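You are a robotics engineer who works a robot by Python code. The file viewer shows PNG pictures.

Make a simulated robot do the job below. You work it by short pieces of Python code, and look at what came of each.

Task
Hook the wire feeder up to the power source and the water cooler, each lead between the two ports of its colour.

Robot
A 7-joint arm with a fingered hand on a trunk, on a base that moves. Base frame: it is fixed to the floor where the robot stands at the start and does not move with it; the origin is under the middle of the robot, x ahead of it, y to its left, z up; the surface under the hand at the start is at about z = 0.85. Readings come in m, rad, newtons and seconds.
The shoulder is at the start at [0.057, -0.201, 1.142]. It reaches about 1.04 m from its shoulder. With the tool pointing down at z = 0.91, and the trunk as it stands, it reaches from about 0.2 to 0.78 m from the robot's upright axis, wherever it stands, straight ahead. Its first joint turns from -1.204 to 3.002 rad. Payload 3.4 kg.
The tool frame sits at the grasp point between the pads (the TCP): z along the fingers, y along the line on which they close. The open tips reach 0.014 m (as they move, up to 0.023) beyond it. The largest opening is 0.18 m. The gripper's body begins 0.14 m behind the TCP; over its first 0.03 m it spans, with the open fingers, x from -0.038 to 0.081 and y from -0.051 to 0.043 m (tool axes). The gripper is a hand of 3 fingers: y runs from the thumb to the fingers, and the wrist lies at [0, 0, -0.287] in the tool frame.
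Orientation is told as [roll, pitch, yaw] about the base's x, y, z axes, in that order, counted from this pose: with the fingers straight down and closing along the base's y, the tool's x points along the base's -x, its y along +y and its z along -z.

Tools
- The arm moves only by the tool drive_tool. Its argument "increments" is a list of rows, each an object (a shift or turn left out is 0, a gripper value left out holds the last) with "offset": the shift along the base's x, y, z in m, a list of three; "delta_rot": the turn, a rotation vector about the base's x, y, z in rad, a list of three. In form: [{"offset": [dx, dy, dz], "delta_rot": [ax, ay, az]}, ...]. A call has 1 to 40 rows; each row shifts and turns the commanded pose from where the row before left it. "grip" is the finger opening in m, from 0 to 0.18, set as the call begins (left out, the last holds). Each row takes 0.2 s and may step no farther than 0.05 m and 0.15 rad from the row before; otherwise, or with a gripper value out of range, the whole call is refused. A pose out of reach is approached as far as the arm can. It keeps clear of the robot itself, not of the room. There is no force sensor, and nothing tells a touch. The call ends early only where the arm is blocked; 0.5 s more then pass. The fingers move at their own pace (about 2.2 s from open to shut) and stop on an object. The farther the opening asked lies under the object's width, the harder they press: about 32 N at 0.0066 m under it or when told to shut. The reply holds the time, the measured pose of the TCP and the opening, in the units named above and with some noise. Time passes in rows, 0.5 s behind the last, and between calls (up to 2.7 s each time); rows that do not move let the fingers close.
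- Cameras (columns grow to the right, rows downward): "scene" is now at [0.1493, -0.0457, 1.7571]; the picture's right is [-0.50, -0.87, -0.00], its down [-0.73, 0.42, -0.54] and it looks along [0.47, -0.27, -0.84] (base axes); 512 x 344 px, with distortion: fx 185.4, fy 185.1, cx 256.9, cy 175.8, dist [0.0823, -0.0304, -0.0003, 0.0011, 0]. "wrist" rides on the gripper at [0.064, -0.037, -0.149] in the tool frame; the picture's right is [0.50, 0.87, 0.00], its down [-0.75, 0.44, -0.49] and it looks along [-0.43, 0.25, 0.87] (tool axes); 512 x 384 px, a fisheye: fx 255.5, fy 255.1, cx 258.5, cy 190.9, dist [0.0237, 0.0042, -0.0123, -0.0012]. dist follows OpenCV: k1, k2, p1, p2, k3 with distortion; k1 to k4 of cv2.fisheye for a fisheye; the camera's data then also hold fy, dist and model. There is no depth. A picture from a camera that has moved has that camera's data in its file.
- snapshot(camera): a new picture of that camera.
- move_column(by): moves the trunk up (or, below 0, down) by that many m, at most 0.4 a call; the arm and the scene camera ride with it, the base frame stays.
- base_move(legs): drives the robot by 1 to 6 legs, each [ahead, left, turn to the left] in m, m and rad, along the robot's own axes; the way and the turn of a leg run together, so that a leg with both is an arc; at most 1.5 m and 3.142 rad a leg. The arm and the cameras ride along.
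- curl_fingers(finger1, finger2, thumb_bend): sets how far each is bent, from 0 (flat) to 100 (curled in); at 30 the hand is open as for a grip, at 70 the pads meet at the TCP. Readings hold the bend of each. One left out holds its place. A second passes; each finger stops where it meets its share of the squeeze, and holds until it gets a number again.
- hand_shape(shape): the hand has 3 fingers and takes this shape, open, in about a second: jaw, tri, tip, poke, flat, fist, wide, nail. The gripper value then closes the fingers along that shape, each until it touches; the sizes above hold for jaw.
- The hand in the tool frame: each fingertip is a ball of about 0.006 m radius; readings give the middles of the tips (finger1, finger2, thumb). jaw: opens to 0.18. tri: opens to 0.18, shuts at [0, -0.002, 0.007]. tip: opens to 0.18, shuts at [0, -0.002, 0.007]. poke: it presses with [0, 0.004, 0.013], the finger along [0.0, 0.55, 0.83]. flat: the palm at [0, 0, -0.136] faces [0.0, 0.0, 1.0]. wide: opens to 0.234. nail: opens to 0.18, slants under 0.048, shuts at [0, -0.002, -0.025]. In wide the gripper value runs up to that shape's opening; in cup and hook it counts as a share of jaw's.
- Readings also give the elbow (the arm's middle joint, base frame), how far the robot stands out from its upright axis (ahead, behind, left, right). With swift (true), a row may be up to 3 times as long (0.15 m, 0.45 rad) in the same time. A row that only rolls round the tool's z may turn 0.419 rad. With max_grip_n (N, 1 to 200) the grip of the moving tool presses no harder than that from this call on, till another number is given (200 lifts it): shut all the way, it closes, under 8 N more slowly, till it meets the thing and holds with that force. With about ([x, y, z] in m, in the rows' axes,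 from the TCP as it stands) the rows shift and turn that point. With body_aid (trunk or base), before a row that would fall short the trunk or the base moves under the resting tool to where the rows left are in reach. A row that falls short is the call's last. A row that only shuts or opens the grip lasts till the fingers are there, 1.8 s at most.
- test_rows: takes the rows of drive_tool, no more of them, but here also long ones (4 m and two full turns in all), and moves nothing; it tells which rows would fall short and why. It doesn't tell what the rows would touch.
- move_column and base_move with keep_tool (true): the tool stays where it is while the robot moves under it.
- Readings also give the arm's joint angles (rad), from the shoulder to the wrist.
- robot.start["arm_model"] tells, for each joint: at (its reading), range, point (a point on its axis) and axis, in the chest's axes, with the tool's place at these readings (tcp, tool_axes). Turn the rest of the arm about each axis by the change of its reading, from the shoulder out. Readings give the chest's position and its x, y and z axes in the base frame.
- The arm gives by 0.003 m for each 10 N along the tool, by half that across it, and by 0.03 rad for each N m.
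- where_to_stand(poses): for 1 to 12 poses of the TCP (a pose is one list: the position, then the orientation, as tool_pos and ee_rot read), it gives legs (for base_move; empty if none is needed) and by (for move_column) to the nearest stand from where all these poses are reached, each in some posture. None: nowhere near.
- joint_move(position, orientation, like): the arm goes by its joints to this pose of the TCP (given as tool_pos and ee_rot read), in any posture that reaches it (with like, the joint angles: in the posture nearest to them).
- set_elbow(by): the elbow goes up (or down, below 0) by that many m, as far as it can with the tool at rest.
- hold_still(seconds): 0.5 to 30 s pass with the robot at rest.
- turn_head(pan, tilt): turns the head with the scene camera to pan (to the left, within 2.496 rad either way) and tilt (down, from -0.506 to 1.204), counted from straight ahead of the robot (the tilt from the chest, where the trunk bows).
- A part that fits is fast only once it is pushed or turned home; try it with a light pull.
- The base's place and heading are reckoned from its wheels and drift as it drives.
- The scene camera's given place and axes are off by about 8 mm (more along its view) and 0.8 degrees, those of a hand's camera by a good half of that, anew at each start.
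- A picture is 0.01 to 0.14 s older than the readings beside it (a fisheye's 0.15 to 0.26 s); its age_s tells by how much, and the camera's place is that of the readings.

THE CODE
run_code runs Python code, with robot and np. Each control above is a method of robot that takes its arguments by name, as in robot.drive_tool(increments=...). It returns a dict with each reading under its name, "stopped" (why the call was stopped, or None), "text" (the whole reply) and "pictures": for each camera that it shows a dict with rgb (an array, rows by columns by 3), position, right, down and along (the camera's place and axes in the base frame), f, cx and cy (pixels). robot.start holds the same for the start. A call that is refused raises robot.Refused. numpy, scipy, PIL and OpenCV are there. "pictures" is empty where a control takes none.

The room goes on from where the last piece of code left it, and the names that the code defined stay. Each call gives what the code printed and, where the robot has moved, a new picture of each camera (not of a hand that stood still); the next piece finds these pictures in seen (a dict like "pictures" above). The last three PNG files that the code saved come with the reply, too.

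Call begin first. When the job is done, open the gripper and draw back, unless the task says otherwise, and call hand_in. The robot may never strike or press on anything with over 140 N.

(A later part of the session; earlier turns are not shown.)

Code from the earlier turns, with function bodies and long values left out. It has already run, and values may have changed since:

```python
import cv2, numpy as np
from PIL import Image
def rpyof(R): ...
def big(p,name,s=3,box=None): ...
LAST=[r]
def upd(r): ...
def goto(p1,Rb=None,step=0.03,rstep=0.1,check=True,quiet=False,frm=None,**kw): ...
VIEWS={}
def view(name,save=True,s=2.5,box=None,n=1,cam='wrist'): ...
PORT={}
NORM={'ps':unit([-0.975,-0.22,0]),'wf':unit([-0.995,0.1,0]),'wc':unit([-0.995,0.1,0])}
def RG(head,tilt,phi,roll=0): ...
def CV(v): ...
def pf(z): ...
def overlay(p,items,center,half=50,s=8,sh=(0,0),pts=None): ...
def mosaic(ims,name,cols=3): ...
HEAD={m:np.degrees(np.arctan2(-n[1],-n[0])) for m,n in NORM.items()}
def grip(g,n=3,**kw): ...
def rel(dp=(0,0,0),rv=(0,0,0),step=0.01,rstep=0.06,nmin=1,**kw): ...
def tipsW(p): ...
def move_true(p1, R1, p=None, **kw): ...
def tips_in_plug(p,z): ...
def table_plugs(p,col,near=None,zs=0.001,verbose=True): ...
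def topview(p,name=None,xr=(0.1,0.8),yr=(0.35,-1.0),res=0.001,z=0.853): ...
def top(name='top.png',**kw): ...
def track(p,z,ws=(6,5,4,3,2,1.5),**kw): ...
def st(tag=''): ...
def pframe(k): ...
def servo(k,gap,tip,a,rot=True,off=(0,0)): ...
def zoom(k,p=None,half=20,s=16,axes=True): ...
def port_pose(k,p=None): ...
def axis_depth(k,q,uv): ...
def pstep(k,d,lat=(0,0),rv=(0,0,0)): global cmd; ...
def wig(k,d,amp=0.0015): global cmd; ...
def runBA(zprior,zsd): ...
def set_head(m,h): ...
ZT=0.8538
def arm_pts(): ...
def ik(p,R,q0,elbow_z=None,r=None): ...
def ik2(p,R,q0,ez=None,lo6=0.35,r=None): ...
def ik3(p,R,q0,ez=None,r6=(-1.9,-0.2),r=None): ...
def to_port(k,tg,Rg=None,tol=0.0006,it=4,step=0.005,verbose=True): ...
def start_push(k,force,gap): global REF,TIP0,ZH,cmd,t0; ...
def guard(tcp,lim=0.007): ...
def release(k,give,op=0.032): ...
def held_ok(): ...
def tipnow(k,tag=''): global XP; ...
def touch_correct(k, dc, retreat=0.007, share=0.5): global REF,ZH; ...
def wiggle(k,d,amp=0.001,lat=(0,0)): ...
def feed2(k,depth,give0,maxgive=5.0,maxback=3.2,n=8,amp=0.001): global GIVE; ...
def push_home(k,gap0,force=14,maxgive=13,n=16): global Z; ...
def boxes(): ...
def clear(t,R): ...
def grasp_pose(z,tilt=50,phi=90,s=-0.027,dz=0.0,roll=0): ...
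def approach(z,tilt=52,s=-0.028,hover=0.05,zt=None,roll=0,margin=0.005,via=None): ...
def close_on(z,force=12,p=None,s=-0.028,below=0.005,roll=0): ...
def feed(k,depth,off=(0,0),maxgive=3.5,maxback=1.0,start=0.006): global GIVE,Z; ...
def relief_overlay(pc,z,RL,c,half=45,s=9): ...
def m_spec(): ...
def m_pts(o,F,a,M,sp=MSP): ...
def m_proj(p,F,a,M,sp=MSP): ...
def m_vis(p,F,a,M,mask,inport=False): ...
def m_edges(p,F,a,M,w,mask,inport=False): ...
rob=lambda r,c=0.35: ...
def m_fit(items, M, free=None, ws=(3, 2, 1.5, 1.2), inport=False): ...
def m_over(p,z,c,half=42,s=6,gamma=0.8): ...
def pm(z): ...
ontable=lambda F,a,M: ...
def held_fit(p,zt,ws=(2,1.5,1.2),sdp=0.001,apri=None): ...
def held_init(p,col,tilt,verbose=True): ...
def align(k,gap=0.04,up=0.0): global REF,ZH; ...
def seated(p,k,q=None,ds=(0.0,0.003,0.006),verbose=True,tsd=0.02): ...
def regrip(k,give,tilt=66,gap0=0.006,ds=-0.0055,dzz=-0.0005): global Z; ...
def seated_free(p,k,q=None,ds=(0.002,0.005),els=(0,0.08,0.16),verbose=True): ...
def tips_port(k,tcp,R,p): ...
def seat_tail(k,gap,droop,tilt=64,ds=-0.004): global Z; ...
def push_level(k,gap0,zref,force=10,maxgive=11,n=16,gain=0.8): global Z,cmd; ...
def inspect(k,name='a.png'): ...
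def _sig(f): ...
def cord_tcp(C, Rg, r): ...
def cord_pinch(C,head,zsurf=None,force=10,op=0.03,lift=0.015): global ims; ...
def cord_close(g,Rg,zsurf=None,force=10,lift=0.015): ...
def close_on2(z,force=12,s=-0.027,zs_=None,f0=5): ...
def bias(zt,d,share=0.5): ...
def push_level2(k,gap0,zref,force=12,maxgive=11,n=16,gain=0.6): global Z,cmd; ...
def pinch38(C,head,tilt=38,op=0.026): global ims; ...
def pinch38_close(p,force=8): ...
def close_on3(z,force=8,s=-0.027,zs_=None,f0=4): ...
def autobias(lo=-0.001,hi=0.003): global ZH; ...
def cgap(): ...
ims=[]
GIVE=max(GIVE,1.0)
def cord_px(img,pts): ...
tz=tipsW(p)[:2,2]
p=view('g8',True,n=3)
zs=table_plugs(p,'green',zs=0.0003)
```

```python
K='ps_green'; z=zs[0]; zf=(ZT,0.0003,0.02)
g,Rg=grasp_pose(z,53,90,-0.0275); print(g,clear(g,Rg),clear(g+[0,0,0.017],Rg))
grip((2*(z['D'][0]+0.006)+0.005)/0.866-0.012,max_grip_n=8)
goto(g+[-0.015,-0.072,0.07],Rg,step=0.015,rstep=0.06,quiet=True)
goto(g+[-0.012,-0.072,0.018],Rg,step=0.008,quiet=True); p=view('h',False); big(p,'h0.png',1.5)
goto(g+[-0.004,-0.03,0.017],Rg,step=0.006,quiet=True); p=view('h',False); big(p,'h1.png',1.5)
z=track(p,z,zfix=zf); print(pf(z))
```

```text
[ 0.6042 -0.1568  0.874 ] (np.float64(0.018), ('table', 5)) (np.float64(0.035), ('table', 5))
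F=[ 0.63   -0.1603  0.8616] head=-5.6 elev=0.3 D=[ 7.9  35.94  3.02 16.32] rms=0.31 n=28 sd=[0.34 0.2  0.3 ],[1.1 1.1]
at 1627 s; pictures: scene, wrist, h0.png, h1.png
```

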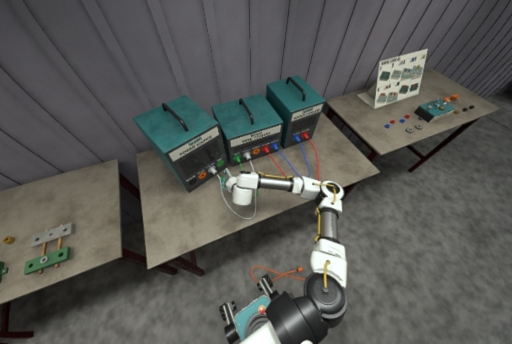

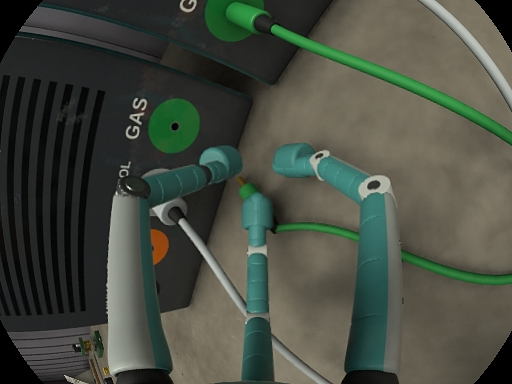

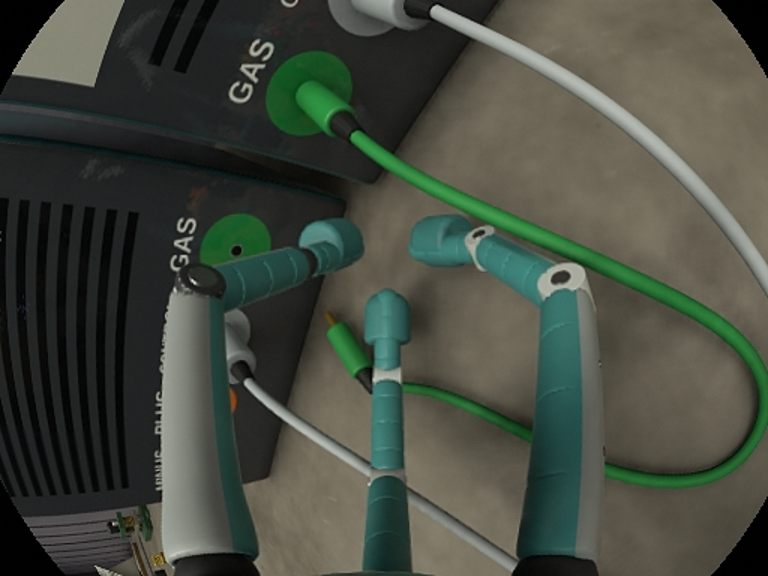

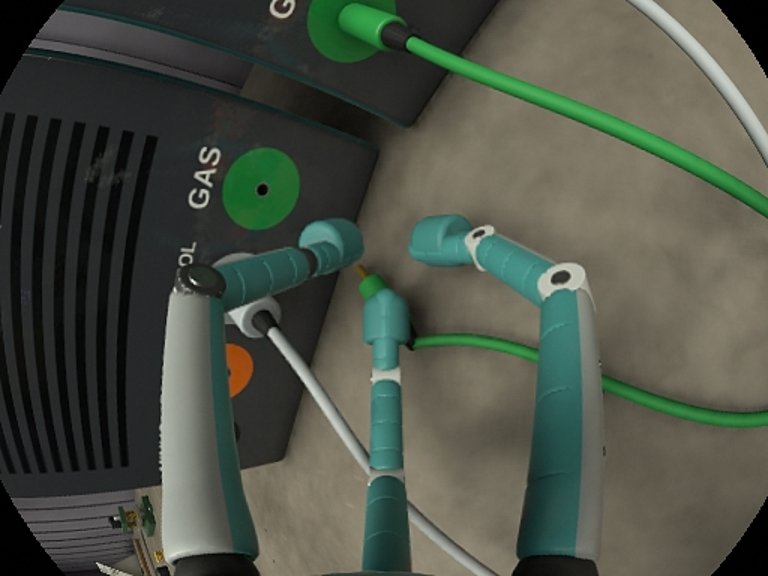

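```python
move_true(g+[0,0,0.016],Rg,p,step=0.005)
p=view('h',False,n=2); z=track(p,z,zfix=zf); print('hover',pf(z)); big(p,'h0.png',2)
g,Rg=grasp_pose(z,53,90,-0.0275,dz=-0.0005); move_true(g,Rg,p,step=0.004)
p=view('h2',False,n=2); z=track(p,z,ws=(4,3,2,1.5),zfix=zf); print('down ',pf(z)); print(tips_in_plug(p,z).ravel(),tipsW(p)[:,2],LAST[0]['joint angles'])
mosaic([overlay(CV(p),[z],(258,178),45,6)],'a.png')
```

```text
hover F=[ 0.628  -0.1596  0.8615] head=-3.3 elev=-2.7 D=[ 7.9  35.94  3.02 16.32] rms=0.23 n=41 sd=[0.31 0.15 0.3 ],[0.4 0.6]
down  F=[ 0.6279 -0.159   0.8615] head=-3.2 elev=-1.5 D=[ 7.9  35.94  3.02 16.32] rms=0.32 n=36 sd=[0.42 0.16 0.3 ],[0.6 0.9]
[-27.4 -16.8   2.2 -27.4  16.4   0.8  -9.9   0.8  23.1] [0.8645 0.863  0.8849] [1.363, 0.817, -1.257, 1.934, -2.597, 1.316, 1.173]
at 1632 s; pictures: scene, wrist, h0.png, a.png
```

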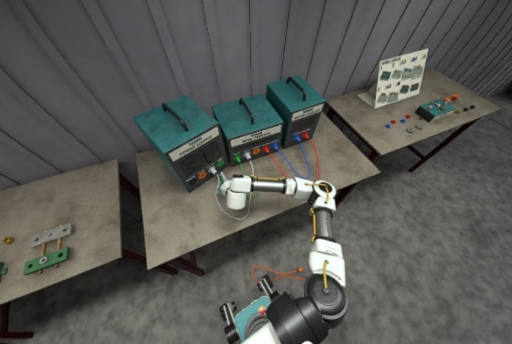

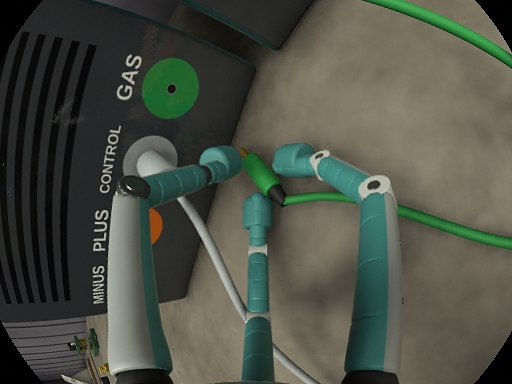

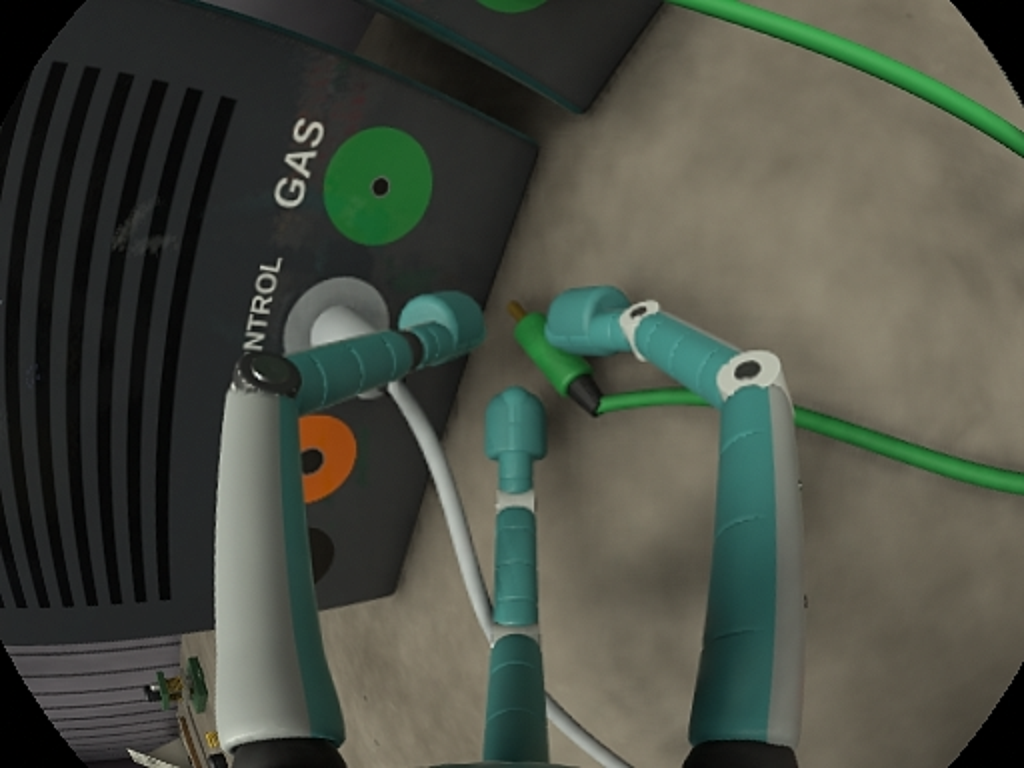

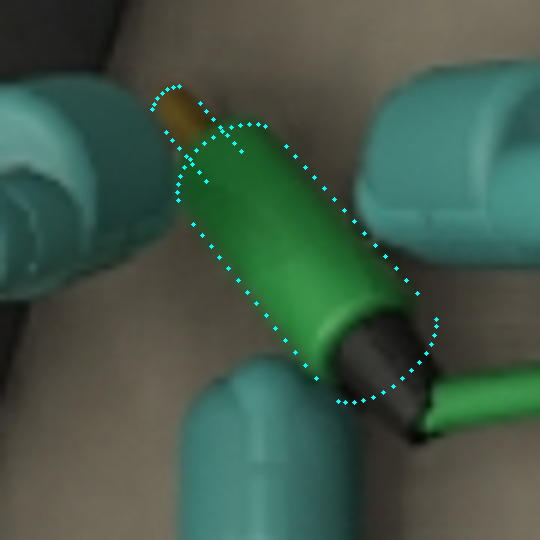

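```python
ims=[]; ok=close_on3(z,force=7,s=-0.0275); print(ok,cgap()); mosaic(ims,'a.png',4)
```

```text
low tcp [ 0.6006 -0.1564  0.8673] tips [ 13.1   6.9   7.  -12.6   6.6   7.3   0.1 -15.    7.3] tipz [0.8575 0.8576 0.8747] op 0.0165
shut tcp [ 0.6006 -0.1563  0.8671] tips [ 11.9   6.7   6.5 -12.    5.9   7.1   0.5  -9.9   6.8] tipz [0.8579 0.8581 0.8709] op 0.0112
lift0 tcp [ 0.6003 -0.1576  0.8757] tips [ 11.9   6.7   6.5 -12.    5.9   7.1   0.4  -8.3   7.3] tipz [0.8664 0.8667 0.8778] op 0.0107
lift tcp [ 0.6002 -0.1568  0.8757] tips [ 11.9   6.7   6.5 -12.    5.9   7.1   0.1  -6.6   5.1] tipz [0.8664 0.8667 0.8779] op 0.0109
True 12.9
at 1643 s; pictures: scene, wrist, a.png
```

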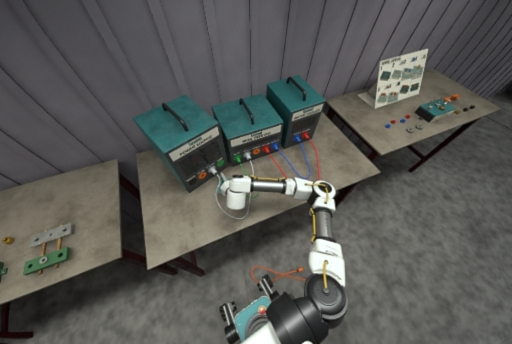

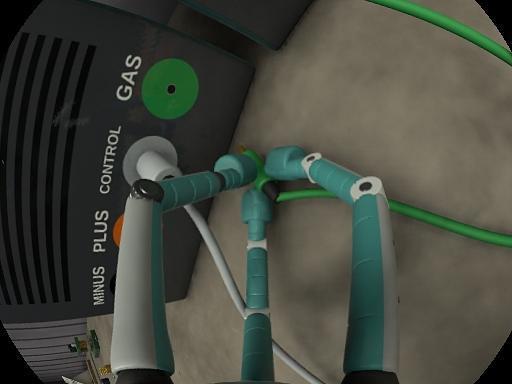

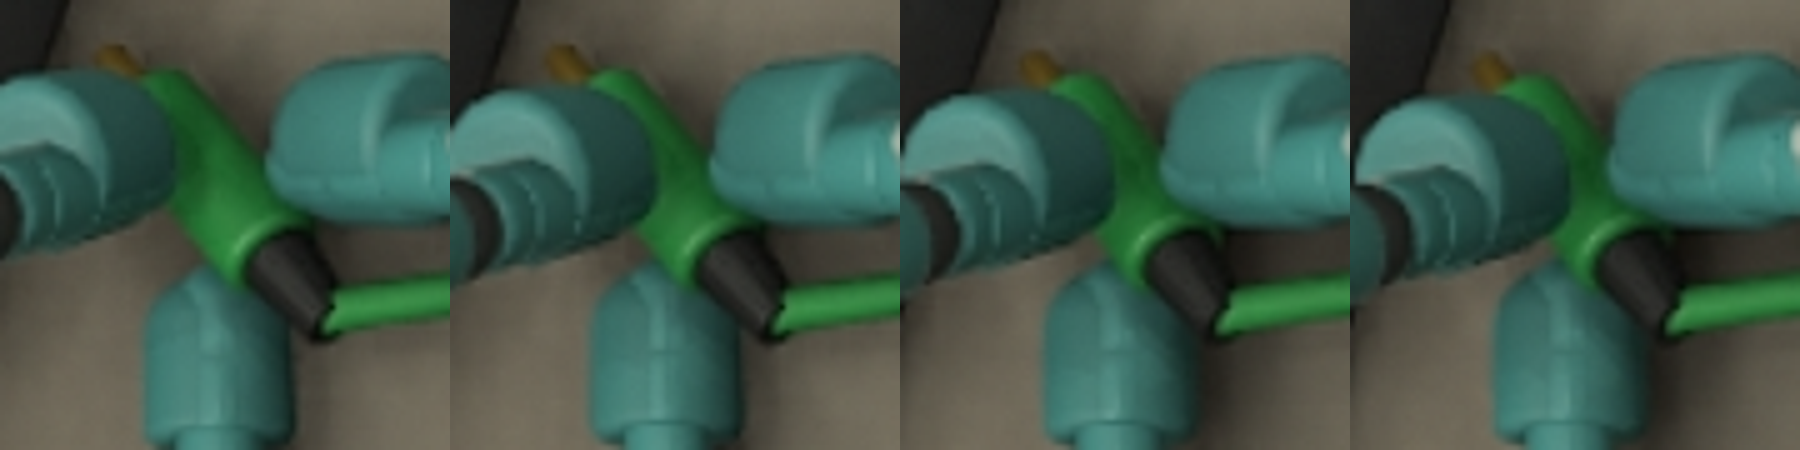

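```python
ims=[]
goto([0.586,-0.215,0.886],RG(10,54,90),step=0.007,rstep=0.03); st('low'); print(cgap())
if held_ok() and cgap()>11.8:
    goto(PORT[K]+NORM['ps']*0.09+[0,-0.004,0.008],RG(HEAD['ps'],55,90),step=0.007,rstep=0.04); st('up'); print(cgap())
    p=view('h',False,n=4); z,ZH=held_init(p,'green',55); ims.append(m_over(CV(p),z,(258,178),45,5)); held_ok()
mosaic(ims,'a.png')
```

```text
at [ 0.5874 -0.2154  0.8836] err mm [ 1.4 -0.4 -2.4] rot err [ 0.002 -0.    -0.006] q [1.333, 1.093, -1.239, 1.962, -2.396, 0.932, 0.874]
low tcp [ 0.5843 -0.2167  0.8842] tips [ 11.9   6.7   6.5 -12.    5.9   7.1   0.1  -6.6   5.1] tipz [0.8749 0.8753 0.8866] op 0.0109
12.9
at [ 0.5879 -0.2097  0.9326] err mm [-1.2 -0.6  0.1] rot err [-0.006  0.004  0.005] q [1.419, 1.115, -1.234, 1.95, -2.248, 0.918, 0.737]
up tcp [ 0.5882 -0.2112  0.9344] tips [ 12.5   5.3   6.5 -12.    5.9   7.1   0.1  -6.6   5.1] tipz [0.9264 0.9254 0.9369] op 0.0109
12.2
   -0.068 47 0.21 [ 0.0006 -0.0091  0.033 ] [ 0.0012 -0.4893  0.8721]
   -0.068 47 0.21 [ 0.0006 -0.0091  0.033 ] [ 0.0012 -0.4893  0.8721]
   -0.065 47 0.22 [ 0.0005 -0.0091  0.0334] [ 0.0022 -0.4911  0.8711]
   -0.065 47 0.22 [ 0.0005 -0.0091  0.0334] [ 0.0022 -0.4912  0.8711]
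at 1649 s; pictures: scene, wrist, a.png
```

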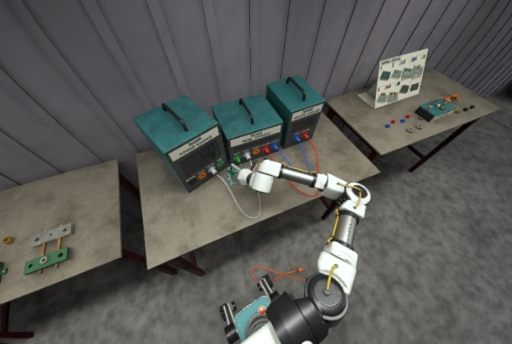

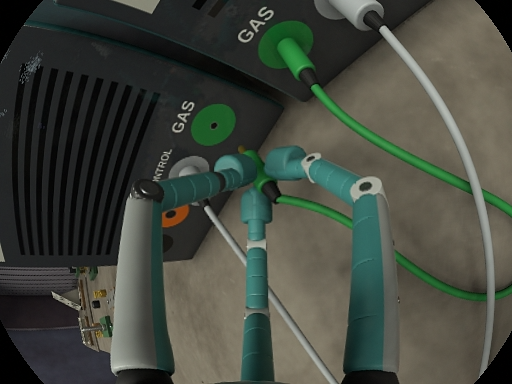

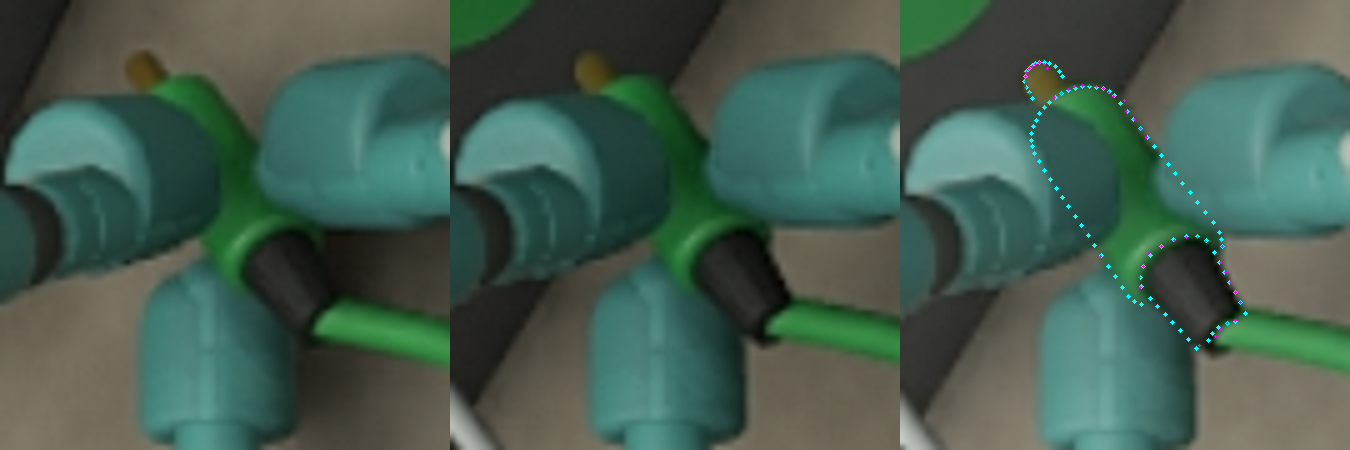

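```python
Z=[align(K,0.03)]
autobias(lo=0.0012,hi=0.002)
tip,s=tipnow(K,'cor'); a=pframe(K)@port_pose(K,VIEWS['_i'])[1]@ZH['a']; servo(K,0.010,tip,a)
if held_ok(): dep=feed(K,0.005,maxgive=2.2,maxback=0.8)
mosaic(Z,'a.png',4)
```

```text
align tip [-44.6  -5.   -3.7] yaw 0.3 el -5.9 [ 0.0005 -0.0091  0.0333] [ 0.0012 -0.4903  0.8716] rms 0.21 n 47
again [ 0.0005 -0.009   0.0331] [-0.0046 -0.4854  0.8743] tip [ 0.0004 -0.0169  0.0474] was [ 0.0006 -0.0171  0.0475] rms 0.27 n 48 [1.356, 1.105, -1.213, 1.983, -2.428, 0.859, 0.859]
bias 1.2 s -30.2
cor tip [-28.6   1.1  -1.1] yaw 0.1 el -0.1 back 0.0 across 0.0 m1.00 | tips [ 12   5   6 -12   6   7   0  -7   5]
a tip [-8.8 -0.3 -0.3] yaw 0.2 el 0.2 back 0.0 across 0.0 m0.99 | tips [ 12   5   6 -12   6   7   0  -7   5]
g tip [-6.3 -0.   0.2] yaw 0.2 el 0.2 back 0.2 across -0.1 m0.98 | tips [ 12   6   6 -12   6   7   0  -7   5]
0 tip [-4.5 -0.3  0.3] yaw 0.2 el 0.2 back 0.2 across -0.1 m0.97 | tips [ 12   6   6 -12   6   7   0  -7   5]
        depth -4.5 give -0.4
1 tip [-3.1 -0.4 -0.2] yaw 0.1 el 0.2 back 0.2 across -0.1 m0.97 | tips [ 12   6   6 -12   6   7   0  -7   5]
        depth -3.1 give -0.2
2 tip [-1.2 -0.1 -0.6] yaw 0.2 el 0.2 back 0.3 across 0.4 m0.96 | tips [ 12   6   6 -12   6   7   0  -7   5]
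        depth -1.3 give -0.6
3 tip [-0.6 -0.2 -0.1] yaw 0.2 el 0.2 back 0.2 across -0.1 m0.97 | tips [ 12   6   6 -12   6   7   0  -7   5]
        depth -0.6 give 0.2
4 tip [ 1.8 -0.   0.4] yaw 0.2 el 0.2 back 0.2 across -0.1 m0.97 | tips [ 12   6   6 -12   6   7   0  -7   5]
        depth 1.8 give -0.7
5 tip [ 2.5  0.  -0. ] yaw 0.1 el 0.1 back 0.4 across 0.3 m0.96 | tips [ 12   6   6 -12   6   7   0  -7   5]
        depth 2.3 give 0.1
6 tip [4.4 0.2 0.2] yaw 0.2 el 0.2 back 0.8 across 0.3 m0.97 | tips [ 12   6   6 -12   6   7   0  -7   5]
        depth 3.8 give -0.2
7 tip [ 5.1 -0.1 -0.2] yaw 0.2 el 0.1 back 0.9 across 0.2 m0.96 | tips [ 12   6   6 -12   6   7   0  -7   5]
        depth 4.4 give 0.5
8 tip [ 5.8 -0.  -0.4] yaw 0.2 el 0.2 back 1.2 across 0.2 m0.97 | tips [ 12   6   6 -12   6   7   0  -7   5]
        depth 4.8 give 1.3
at 1664 s; pictures: scene, wrist, a.png
```

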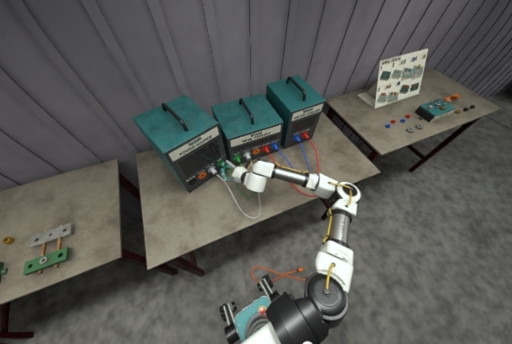

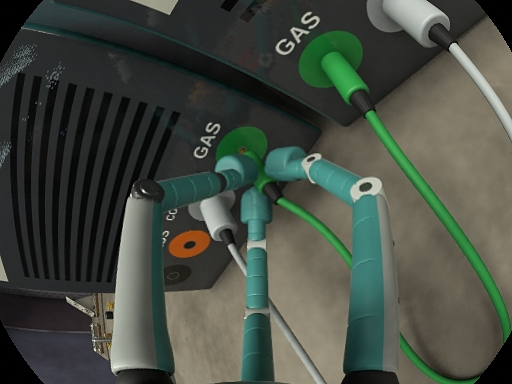

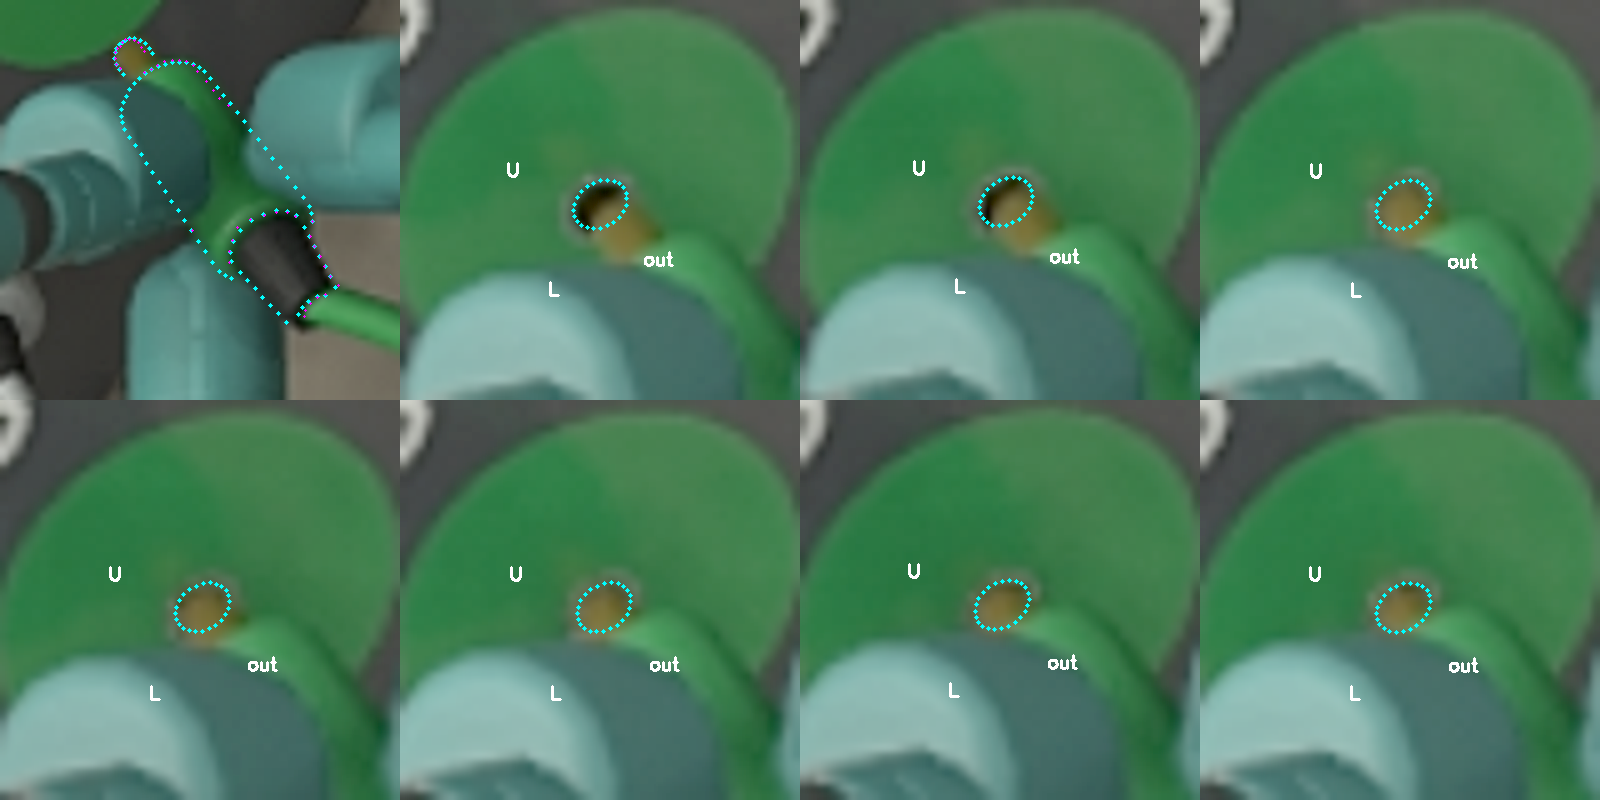

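```python
grip(0.0,max_grip_n=9); GIVE=max(GIVE,1.0)
dep=feed2(K,0.0095,GIVE,maxgive=4.5,maxback=3.4,n=8,amp=0.0008)
p=view('_i',False,n=3); z,q=seated_free(p,K,ds=(0.005,0.008),els=(0,0.05))
mosaic([zoom(K,s=8,half=25),m_over(q,z,(255,170),40,5)],'a.png',4)
```

```text
s tip [ 6.  -0.1 -0.3] yaw 0.2 el 0.2 back 1.5 across 0.6 m0.96 | tips [ 12   6   6 -12   6   7   0  -6   5]
0 tip [ 7.1  0.2 -0.2] yaw 0.1 el 0.1 back 2.1 across 0.8 m0.96 | tips [ 12   6   6 -10   7   7   0  -6   5]
        depth 5.0 give 1.7
1 tip [9.1 0.6 0.1] yaw 0.2 el 0.2 back 1.8 across 0.7 m0.96 | tips [ 12   6   6 -12   6   7   0  -6   5]
        depth 7.3 give 1.2
2 tip [10.6  0.5  0.5] yaw 0.1 el 0.2 back 1.6 across 0.3 m0.97 | tips [ 11   6   8 -12   6   7   0  -6   5]
        depth 9.0 give 1.3
3 tip [11.3  0.6  1. ] yaw 0.1 el 0.2 back 1.9 across 0.3 m0.97 | tips [ 12   6   6 -12   6   7   0  -6   5]
        depth 9.5 give 2.0
4 tip [12.2  0.8  0.6] yaw 0.2 el 0.2 back 2.5 across 0.5 m0.97 | tips [ 12   6   6 -12   6   7   0  -6   5]
        depth 9.7 give 2.7
ps_green front face [-5.95  0.09  0.06] rear [-41.86   0.87  -1.11] rms 0.23 32
at 1679 s; pictures: scene, wrist, a.png
```

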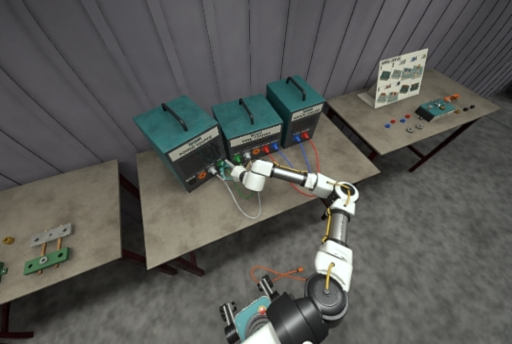

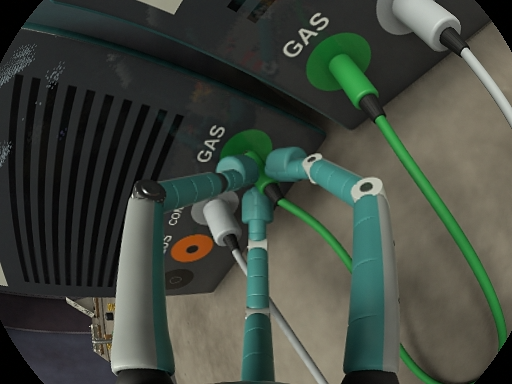

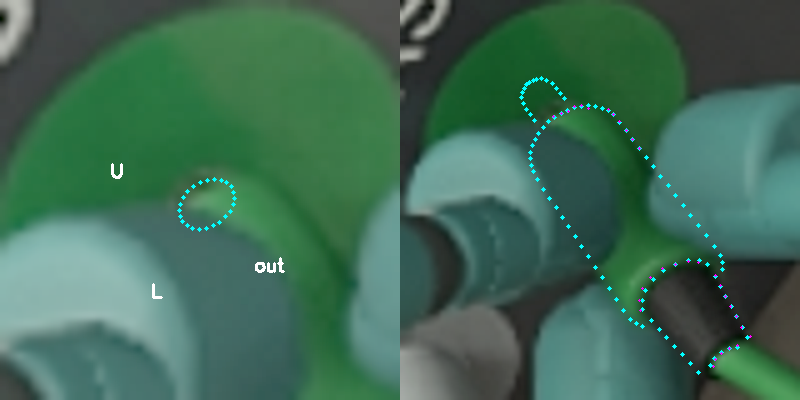

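```python
gap=regrip(K,GIVE,tilt=64,ds=-0.0048); print(gap); Zr=list(Z)
if gap is not None:
    tcp,R,q,p=port_pose(K); T=tips_port(K,tcp,R,p); print(np.round(T*1000,1).ravel())
    if abs(T[0,1]+T[1,1])<0.004 and 0.014<T[1,1]-T[0,1]<0.021 and T[2,2]>0.008:
        give,gap=push_level2(K,gap,0.0038); Zr+=[cv2.resize(i,(400,400)) for i in Z]
        if gap<1.0: release(K,give,op=0.03); inspect(K,'b.png')
mosaic(Zr,'a.png',4)
```

```text
ps_green front face [-6.26  0.02  0.09] rear [-42.18   0.48  -0.52] rms 0.22 59
to_port [-53.3   0.    2.6] -> [-53.   -0.1   2.5]
ps_green front face [-5.75 -0.05  0.12] rear [-41.66   0.65  -0.86] rms 0.25 55
tips [  8.5   4.7   6.8  -7.5   4.3   6.8   0.6 -14.3   7.2] [1.325, 1.063, -1.206, 1.925, -2.512, 0.792, 0.89]
0.0062555953170270046
[-49.1  -8.6  -4.8 -48.9   7.4  -4.5 -40.4  -0.7  12.1]
cmd   0.0 tcp [-53.2  -0.1   2.5] give   0.0 gap  6.29 side -0.0 | tips [  8   5   7  -7   3   7   1 -14   7]
        tips in port [-49.1  -8.6  -4.6 -48.3   7.1  -3.7 -40.5  -0.7  12.2] err [-0.8  0.2]
cmd   2.0 tcp [-52.5   0.7   3.1] give   1.4 gap  6.44 side  0.7 | tips [  8   5   8  -7   3   7   0 -13   6]
        tips in port [-47.7  -7.2  -4.4 -47.6   7.9  -3.  -41.8   0.8  12.5] err [0.3 0.6]
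cmd   4.0 tcp [-51.8   1.1   2.4] give   2.7 gap  7.12 side  0.7 | tips [  8   6   6  -7   3   7   0 -12   5]
        tips in port [-49.3  -7.3  -5.9 -46.9   8.3  -3.8 -41.9   1.1  11. ] err [ 0.5 -0.7]
cmd   6.0 tcp [-51.4   1.1   2.2] give   4.2 gap  7.18 side  0.4 | tips [  8   6   6  -7   5   7   0 -12   5]
        tips in port [-48.8  -7.3  -6.1 -47.5   7.8  -5.1 -41.4   1.1  10.8] err [ 0.2 -1.2]
cmd   8.0 tcp [-50.2   1.2   2.8] give   5.1 gap  6.51 side  0.7 | tips [  8   6   6  -7   5   7   0 -12   5]
        tips in port [-47.7  -7.2  -5.5 -46.3   7.9  -4.5 -40.2   1.2  11.3] err [ 0.3 -0.6]
cmd  10.0 tcp [-48.9   1.    3. ] give   5.7 gap  5.43 side  0.5 | tips [  8   7   6  -6   6   7   0 -11   6]
        tips in port [-46.5  -6.9  -5.7 -45.1   7.4  -5.  -39.    0.7  10.2] err [ 0.2 -1.4]
cmd  12.0 tcp [-45.9   0.6   4. ] give   4.8 gap  1.43 side  0.7 | tips [  8   6   6  -6   6   7   0 -11   6]
        tips in port [-43.2  -7.6  -3.8 -42.2   7.   -4.  -36.1   0.4  11.2] err [-0.3 -0.1]
cmd  14.0 tcp [-44.4   0.6   4. ] give   5.3 gap -0.74 side  1.0 | tips [  8   6   6  -7   4   6   0 -12   6]
        tips in port [-41.7  -7.6  -3.8 -40.7   7.6  -2.8 -33.6   0.4  12.1] err [0.  0.6]
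cmd  16.0 tcp [-44.1   0.6   4.1] give   7.0 gap -0.80 side  1.0 | tips [  8   6   6  -7   4   6   0 -12   6]
        tips in port [-41.4  -7.6  -3.7 -40.4   7.6  -2.7 -33.3   0.4  12.2] err [0.  0.7]
cmd  18.0 tcp [-43.3   0.6   5. ] give   8.2 gap -0.66 side  0.9 | tips [ 8  7  6 -7  6  7  0 -9  5]
        tips in port [-41.   -7.5  -3.8 -39.9   7.7  -3.6 -34.9   0.2  11.2] err [ 0.1 -0. ]
ps_green front face [ 0.24 -0.14  0.26] rear [-35.69   0.09  -0.16] rms 0.23 68
at 1709 s; pictures: scene, wrist, b.png, a.png
```

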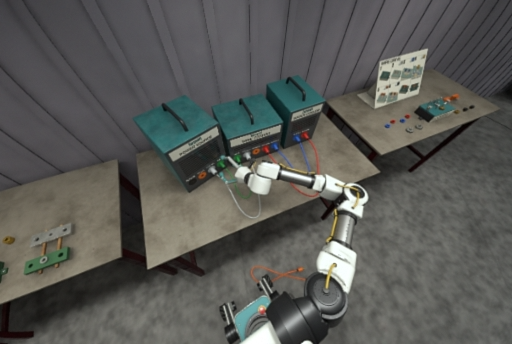

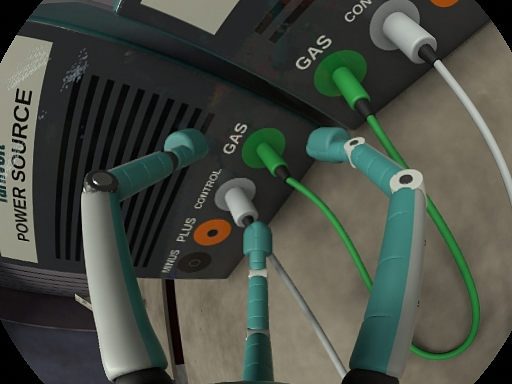

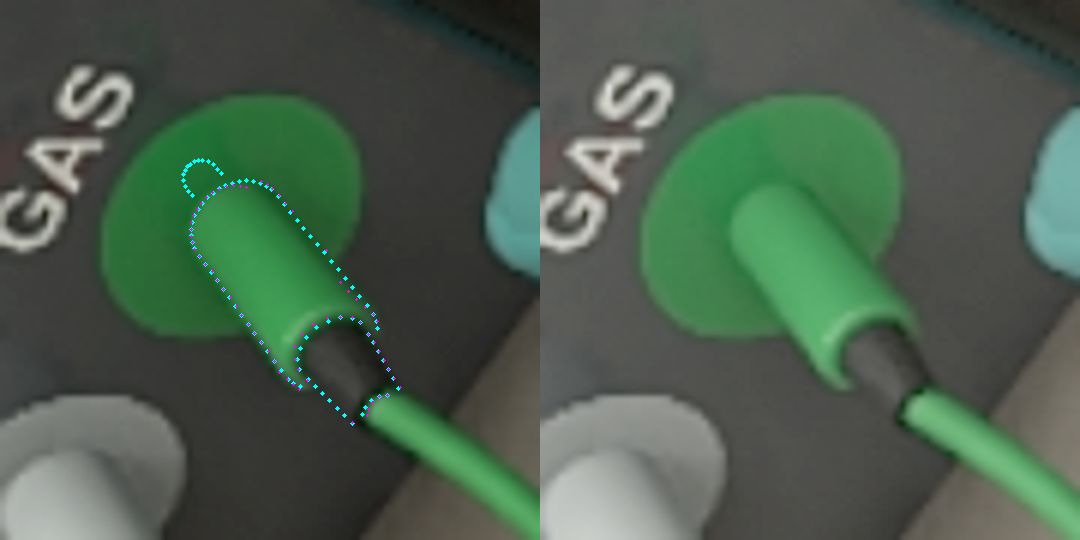

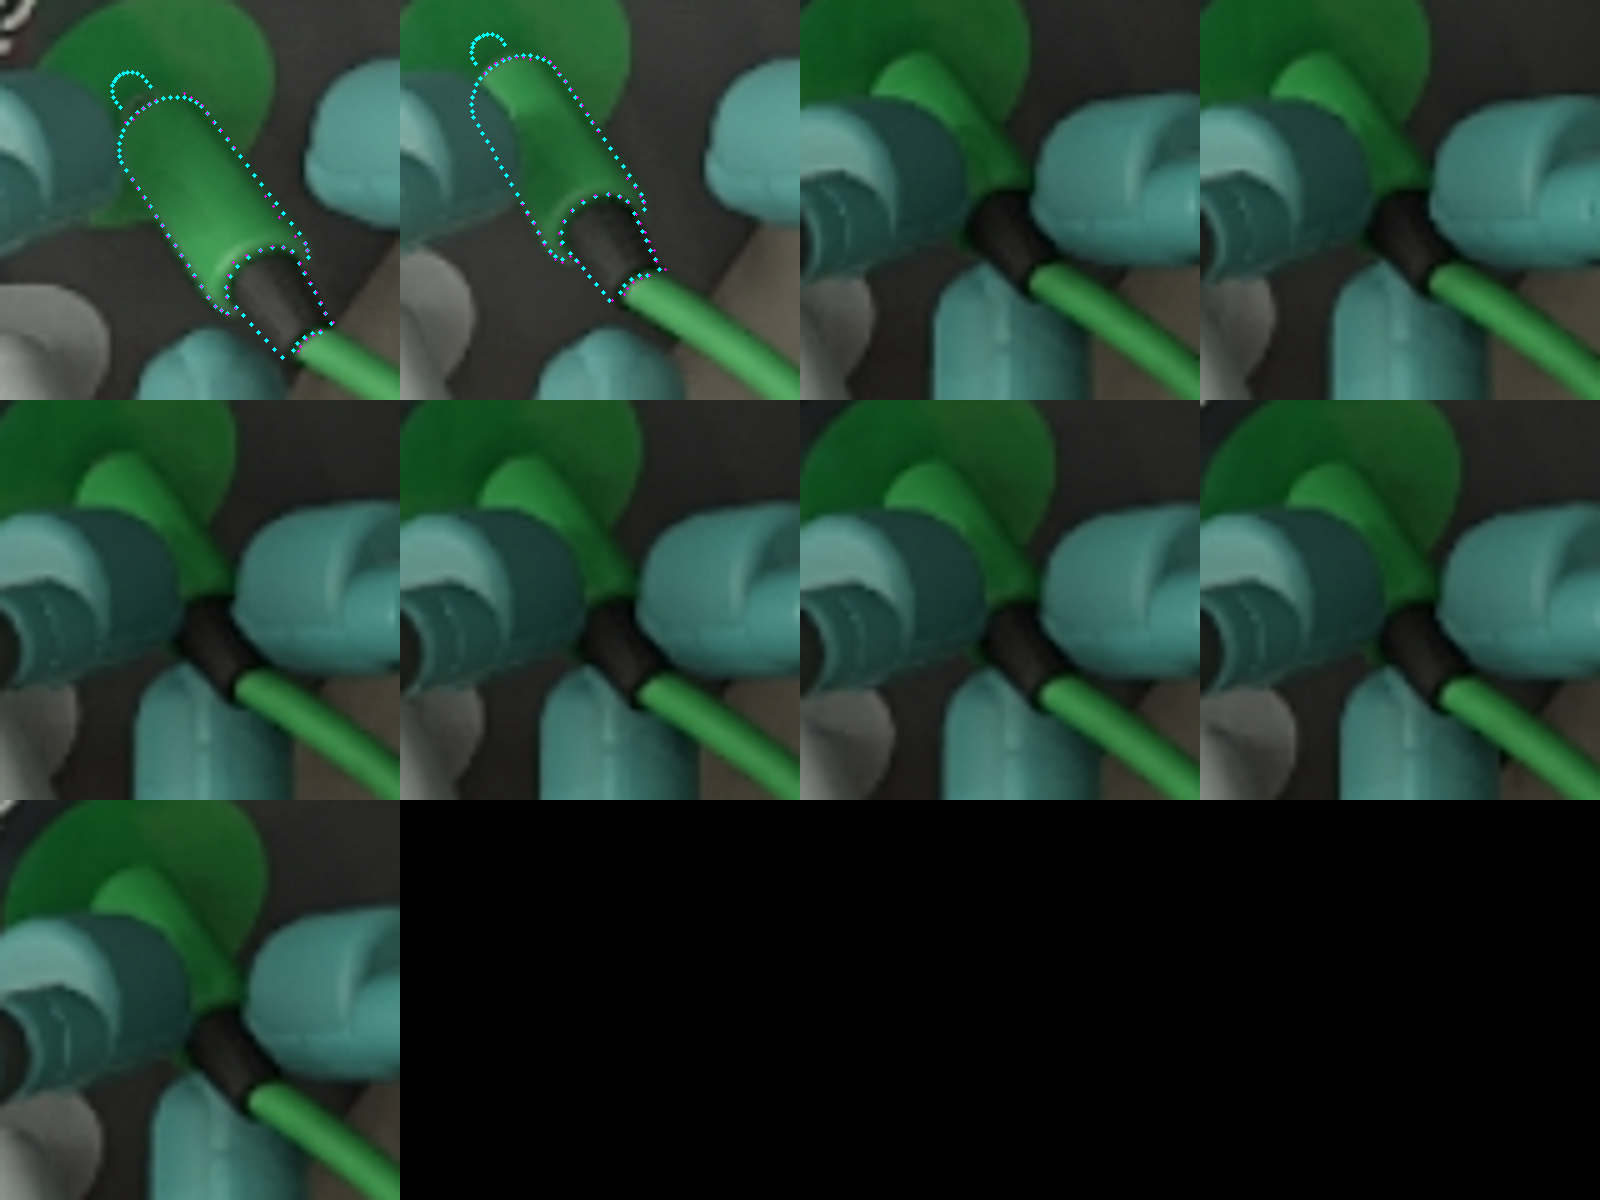

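```python
grip(0.05)
goto([0.48,-0.25,1.03],RG(5,40,90),step=0.02,rstep=0.07)
goto([0.33,-0.42,1.05],RG(-10,10,90),step=0.025,rstep=0.08); grip(0.12)
print(LAST[0]['text'])
p=view('f1',True,n=2)
ps_=view('S',False,cam='scene',n=3)
topview(ps_,'floor.png',xr=(-0.5,0.5),yr=(0.5,-0.9),res=0.0012,z=0.005)
topview(CV(p),'floor2.png',xr=(-0.5,0.5),yr=(0.5,-0.9),res=0.0012,z=0.005)
```

```text
at [ 0.4827 -0.2495  1.0296] err mm [ 2.7  0.5 -0.4] rot err [ 0.003 -0.002  0.003] q [1.658, 1.182, -1.119, 2.063, -1.876, 1.44, 0.757]
at [ 0.3283 -0.4215  1.0477] err mm [-1.7 -1.5 -2.3] rot err [-0.003  0.001 -0.001] q [1.735, 1.424, -1.068, 1.854, -1.518, 1.95, 0.6]
time: 1717.0
tool_pos: [0.3284, -0.4214, 1.0476]
ee_rot: [-0.172, 0.005, 1.395]
opening: 0.1196
shape: tri
bend: [43.0, 44.0, 43.0]
fingertips: [[0.057, 0.0322, 0.0071], [-0.0571, 0.0324, 0.0066], [0.0007, -0.0665, 0.007]]
joint angles: [1.735, 1.422, -1.07, 1.855, -1.52, 1.951, 0.602]
elbow: [0.0153, -0.5787, 1.1635]
joints allow a turn about the tool's z of: [2.269, -3.491]
trunk travel left (down, up): [-0.25, 0.292]
robot x, y, heading: [-0.1197, 0.0006, -0.008]
stands out: [0.526, 0.277, 0.241, 0.655]
chest position: [-0.0824, -0.0078, 1.145]
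chest axes: [[0.9922, 0.0003, -0.1247], [0.0004, 1.0, 0.006], [0.1247, -0.006, 0.9922]]
head pan, tilt: [-0.524, 0.991]
at 1718 s; pictures: scene, wrist, f1.png, floor.png, floor2.png
```

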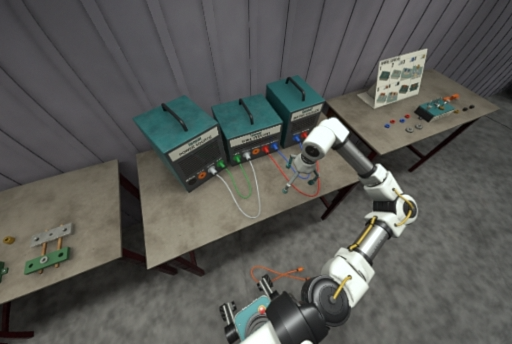

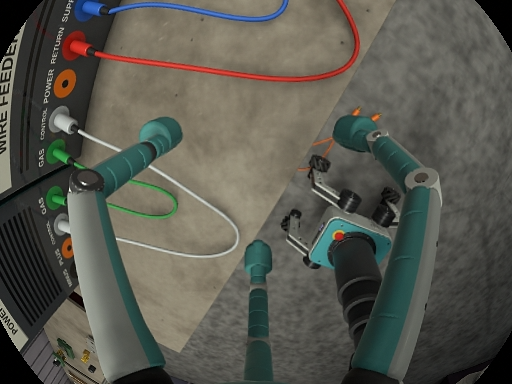

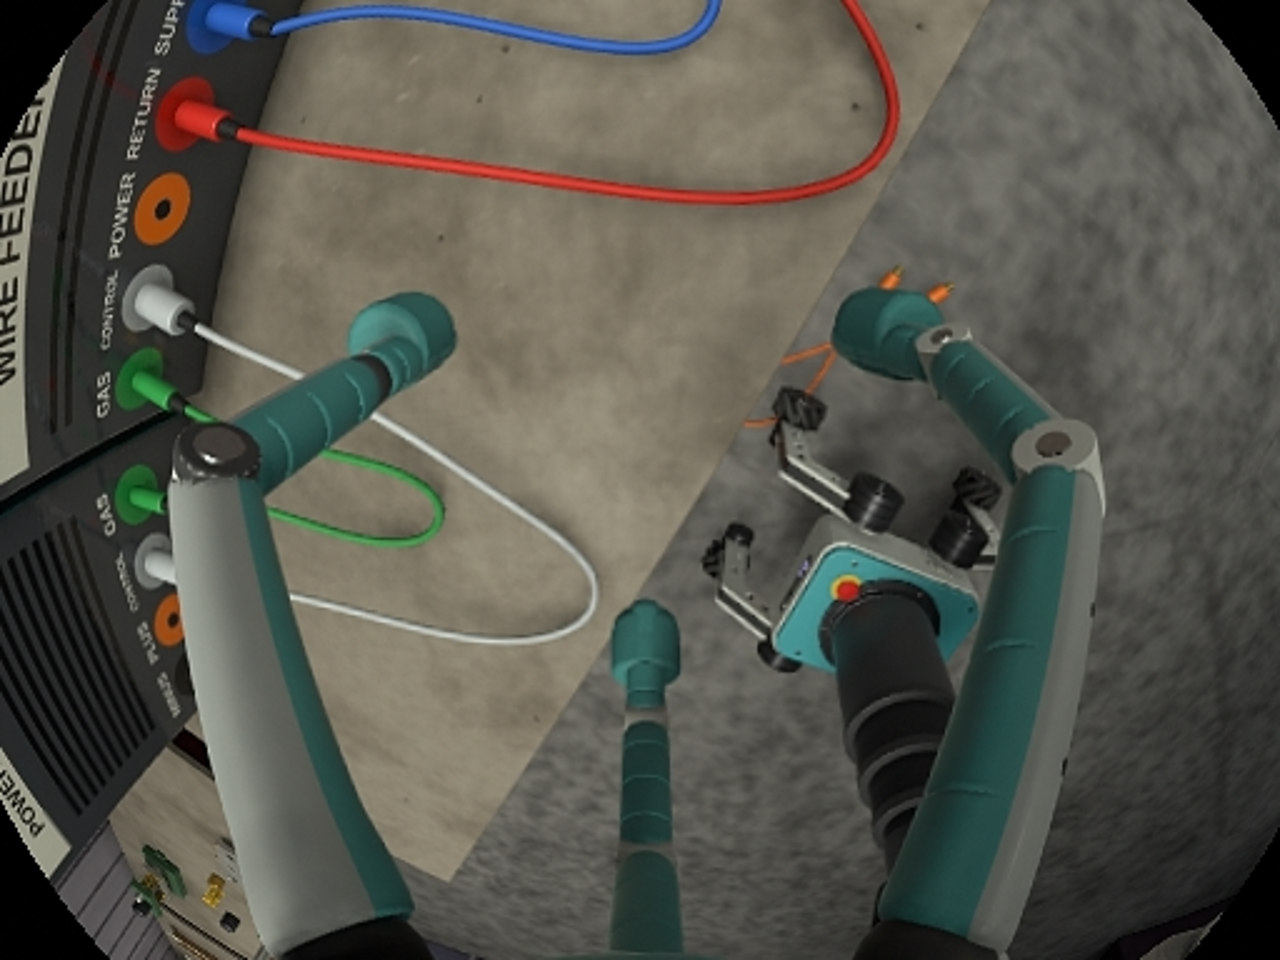

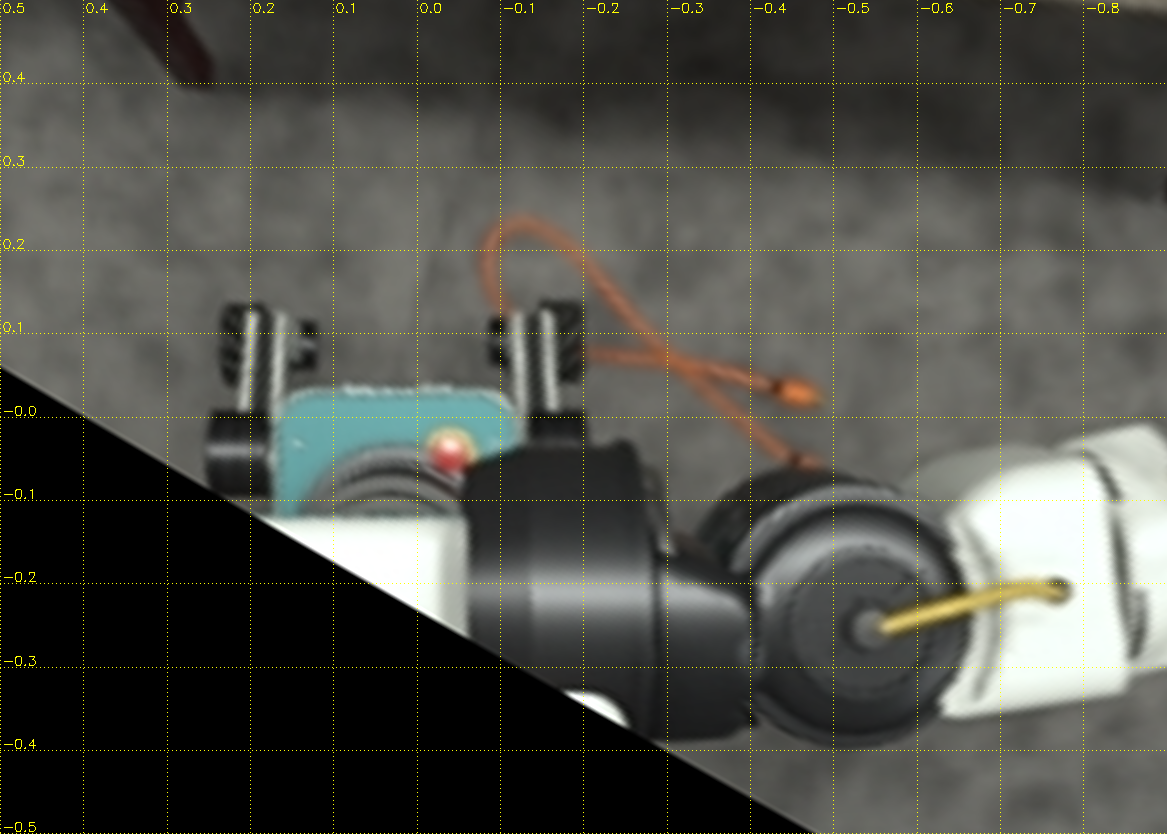

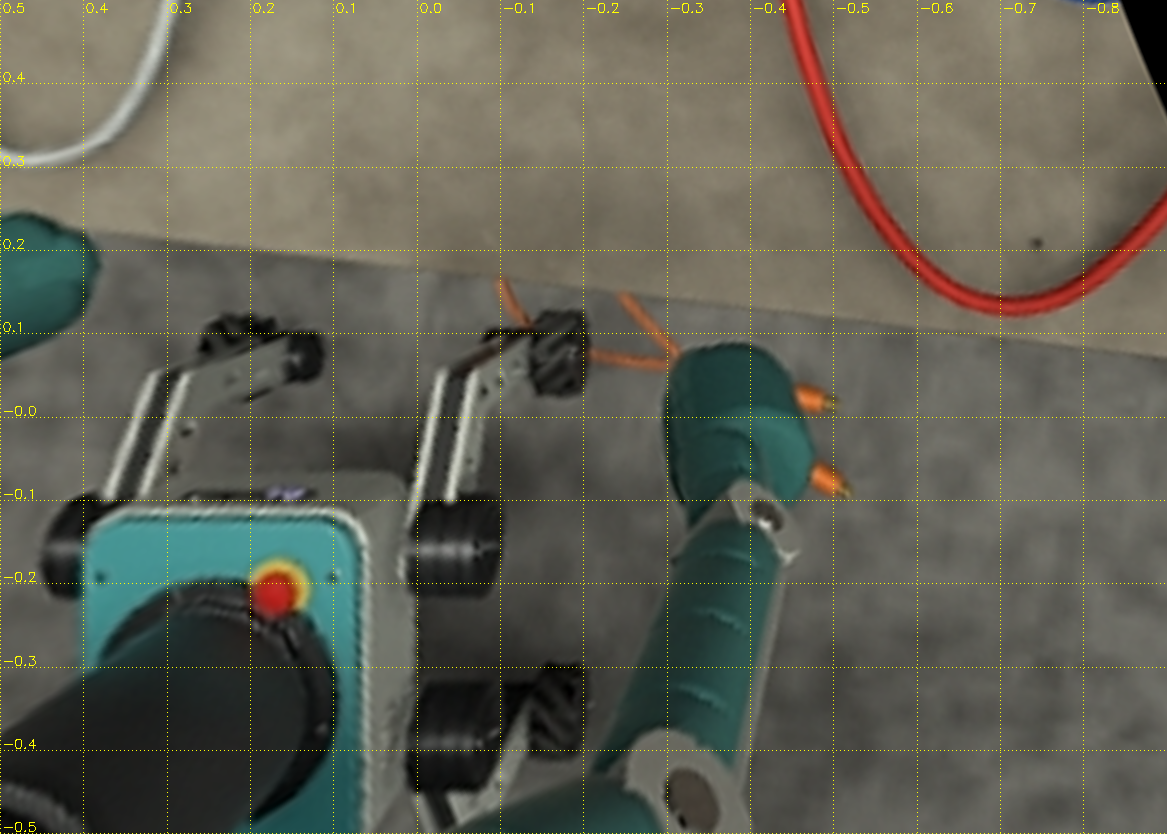

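```python
ims=[]
for pan in (2.4,-2.4):
    upd(robot.turn_head(pan=pan,tilt=0.8)); ims.append(cv2.resize(view('S',False,cam='scene')['rgb'],None,fx=1.5,fy=1.5))
upd(robot.turn_head(pan=-0.45,tilt=1.1))
Image.fromarray(np.hstack(ims)).save('a.png')
for hd in (0,-30,30,180):
    Rg=RG(hd,0,90); r=robot.where_to_stand(poses=[[0.225,-0.105,0.012,*rpyof(Rg)]]); print(hd,r['text'])
```

```text
0 legs: [[0.15, 0.15, 0.0]]
by: -0.2
-30 legs: [[0.075, 0.0, 0.0]]
by: -0.2
30 legs: [[0.075, 0.075, 0.0]]
by: -0.2
180 legs: [[0.075, 0.0, 0.0]]
by: -0.2
at 1728 s; pictures: scene, wrist, a.png
```

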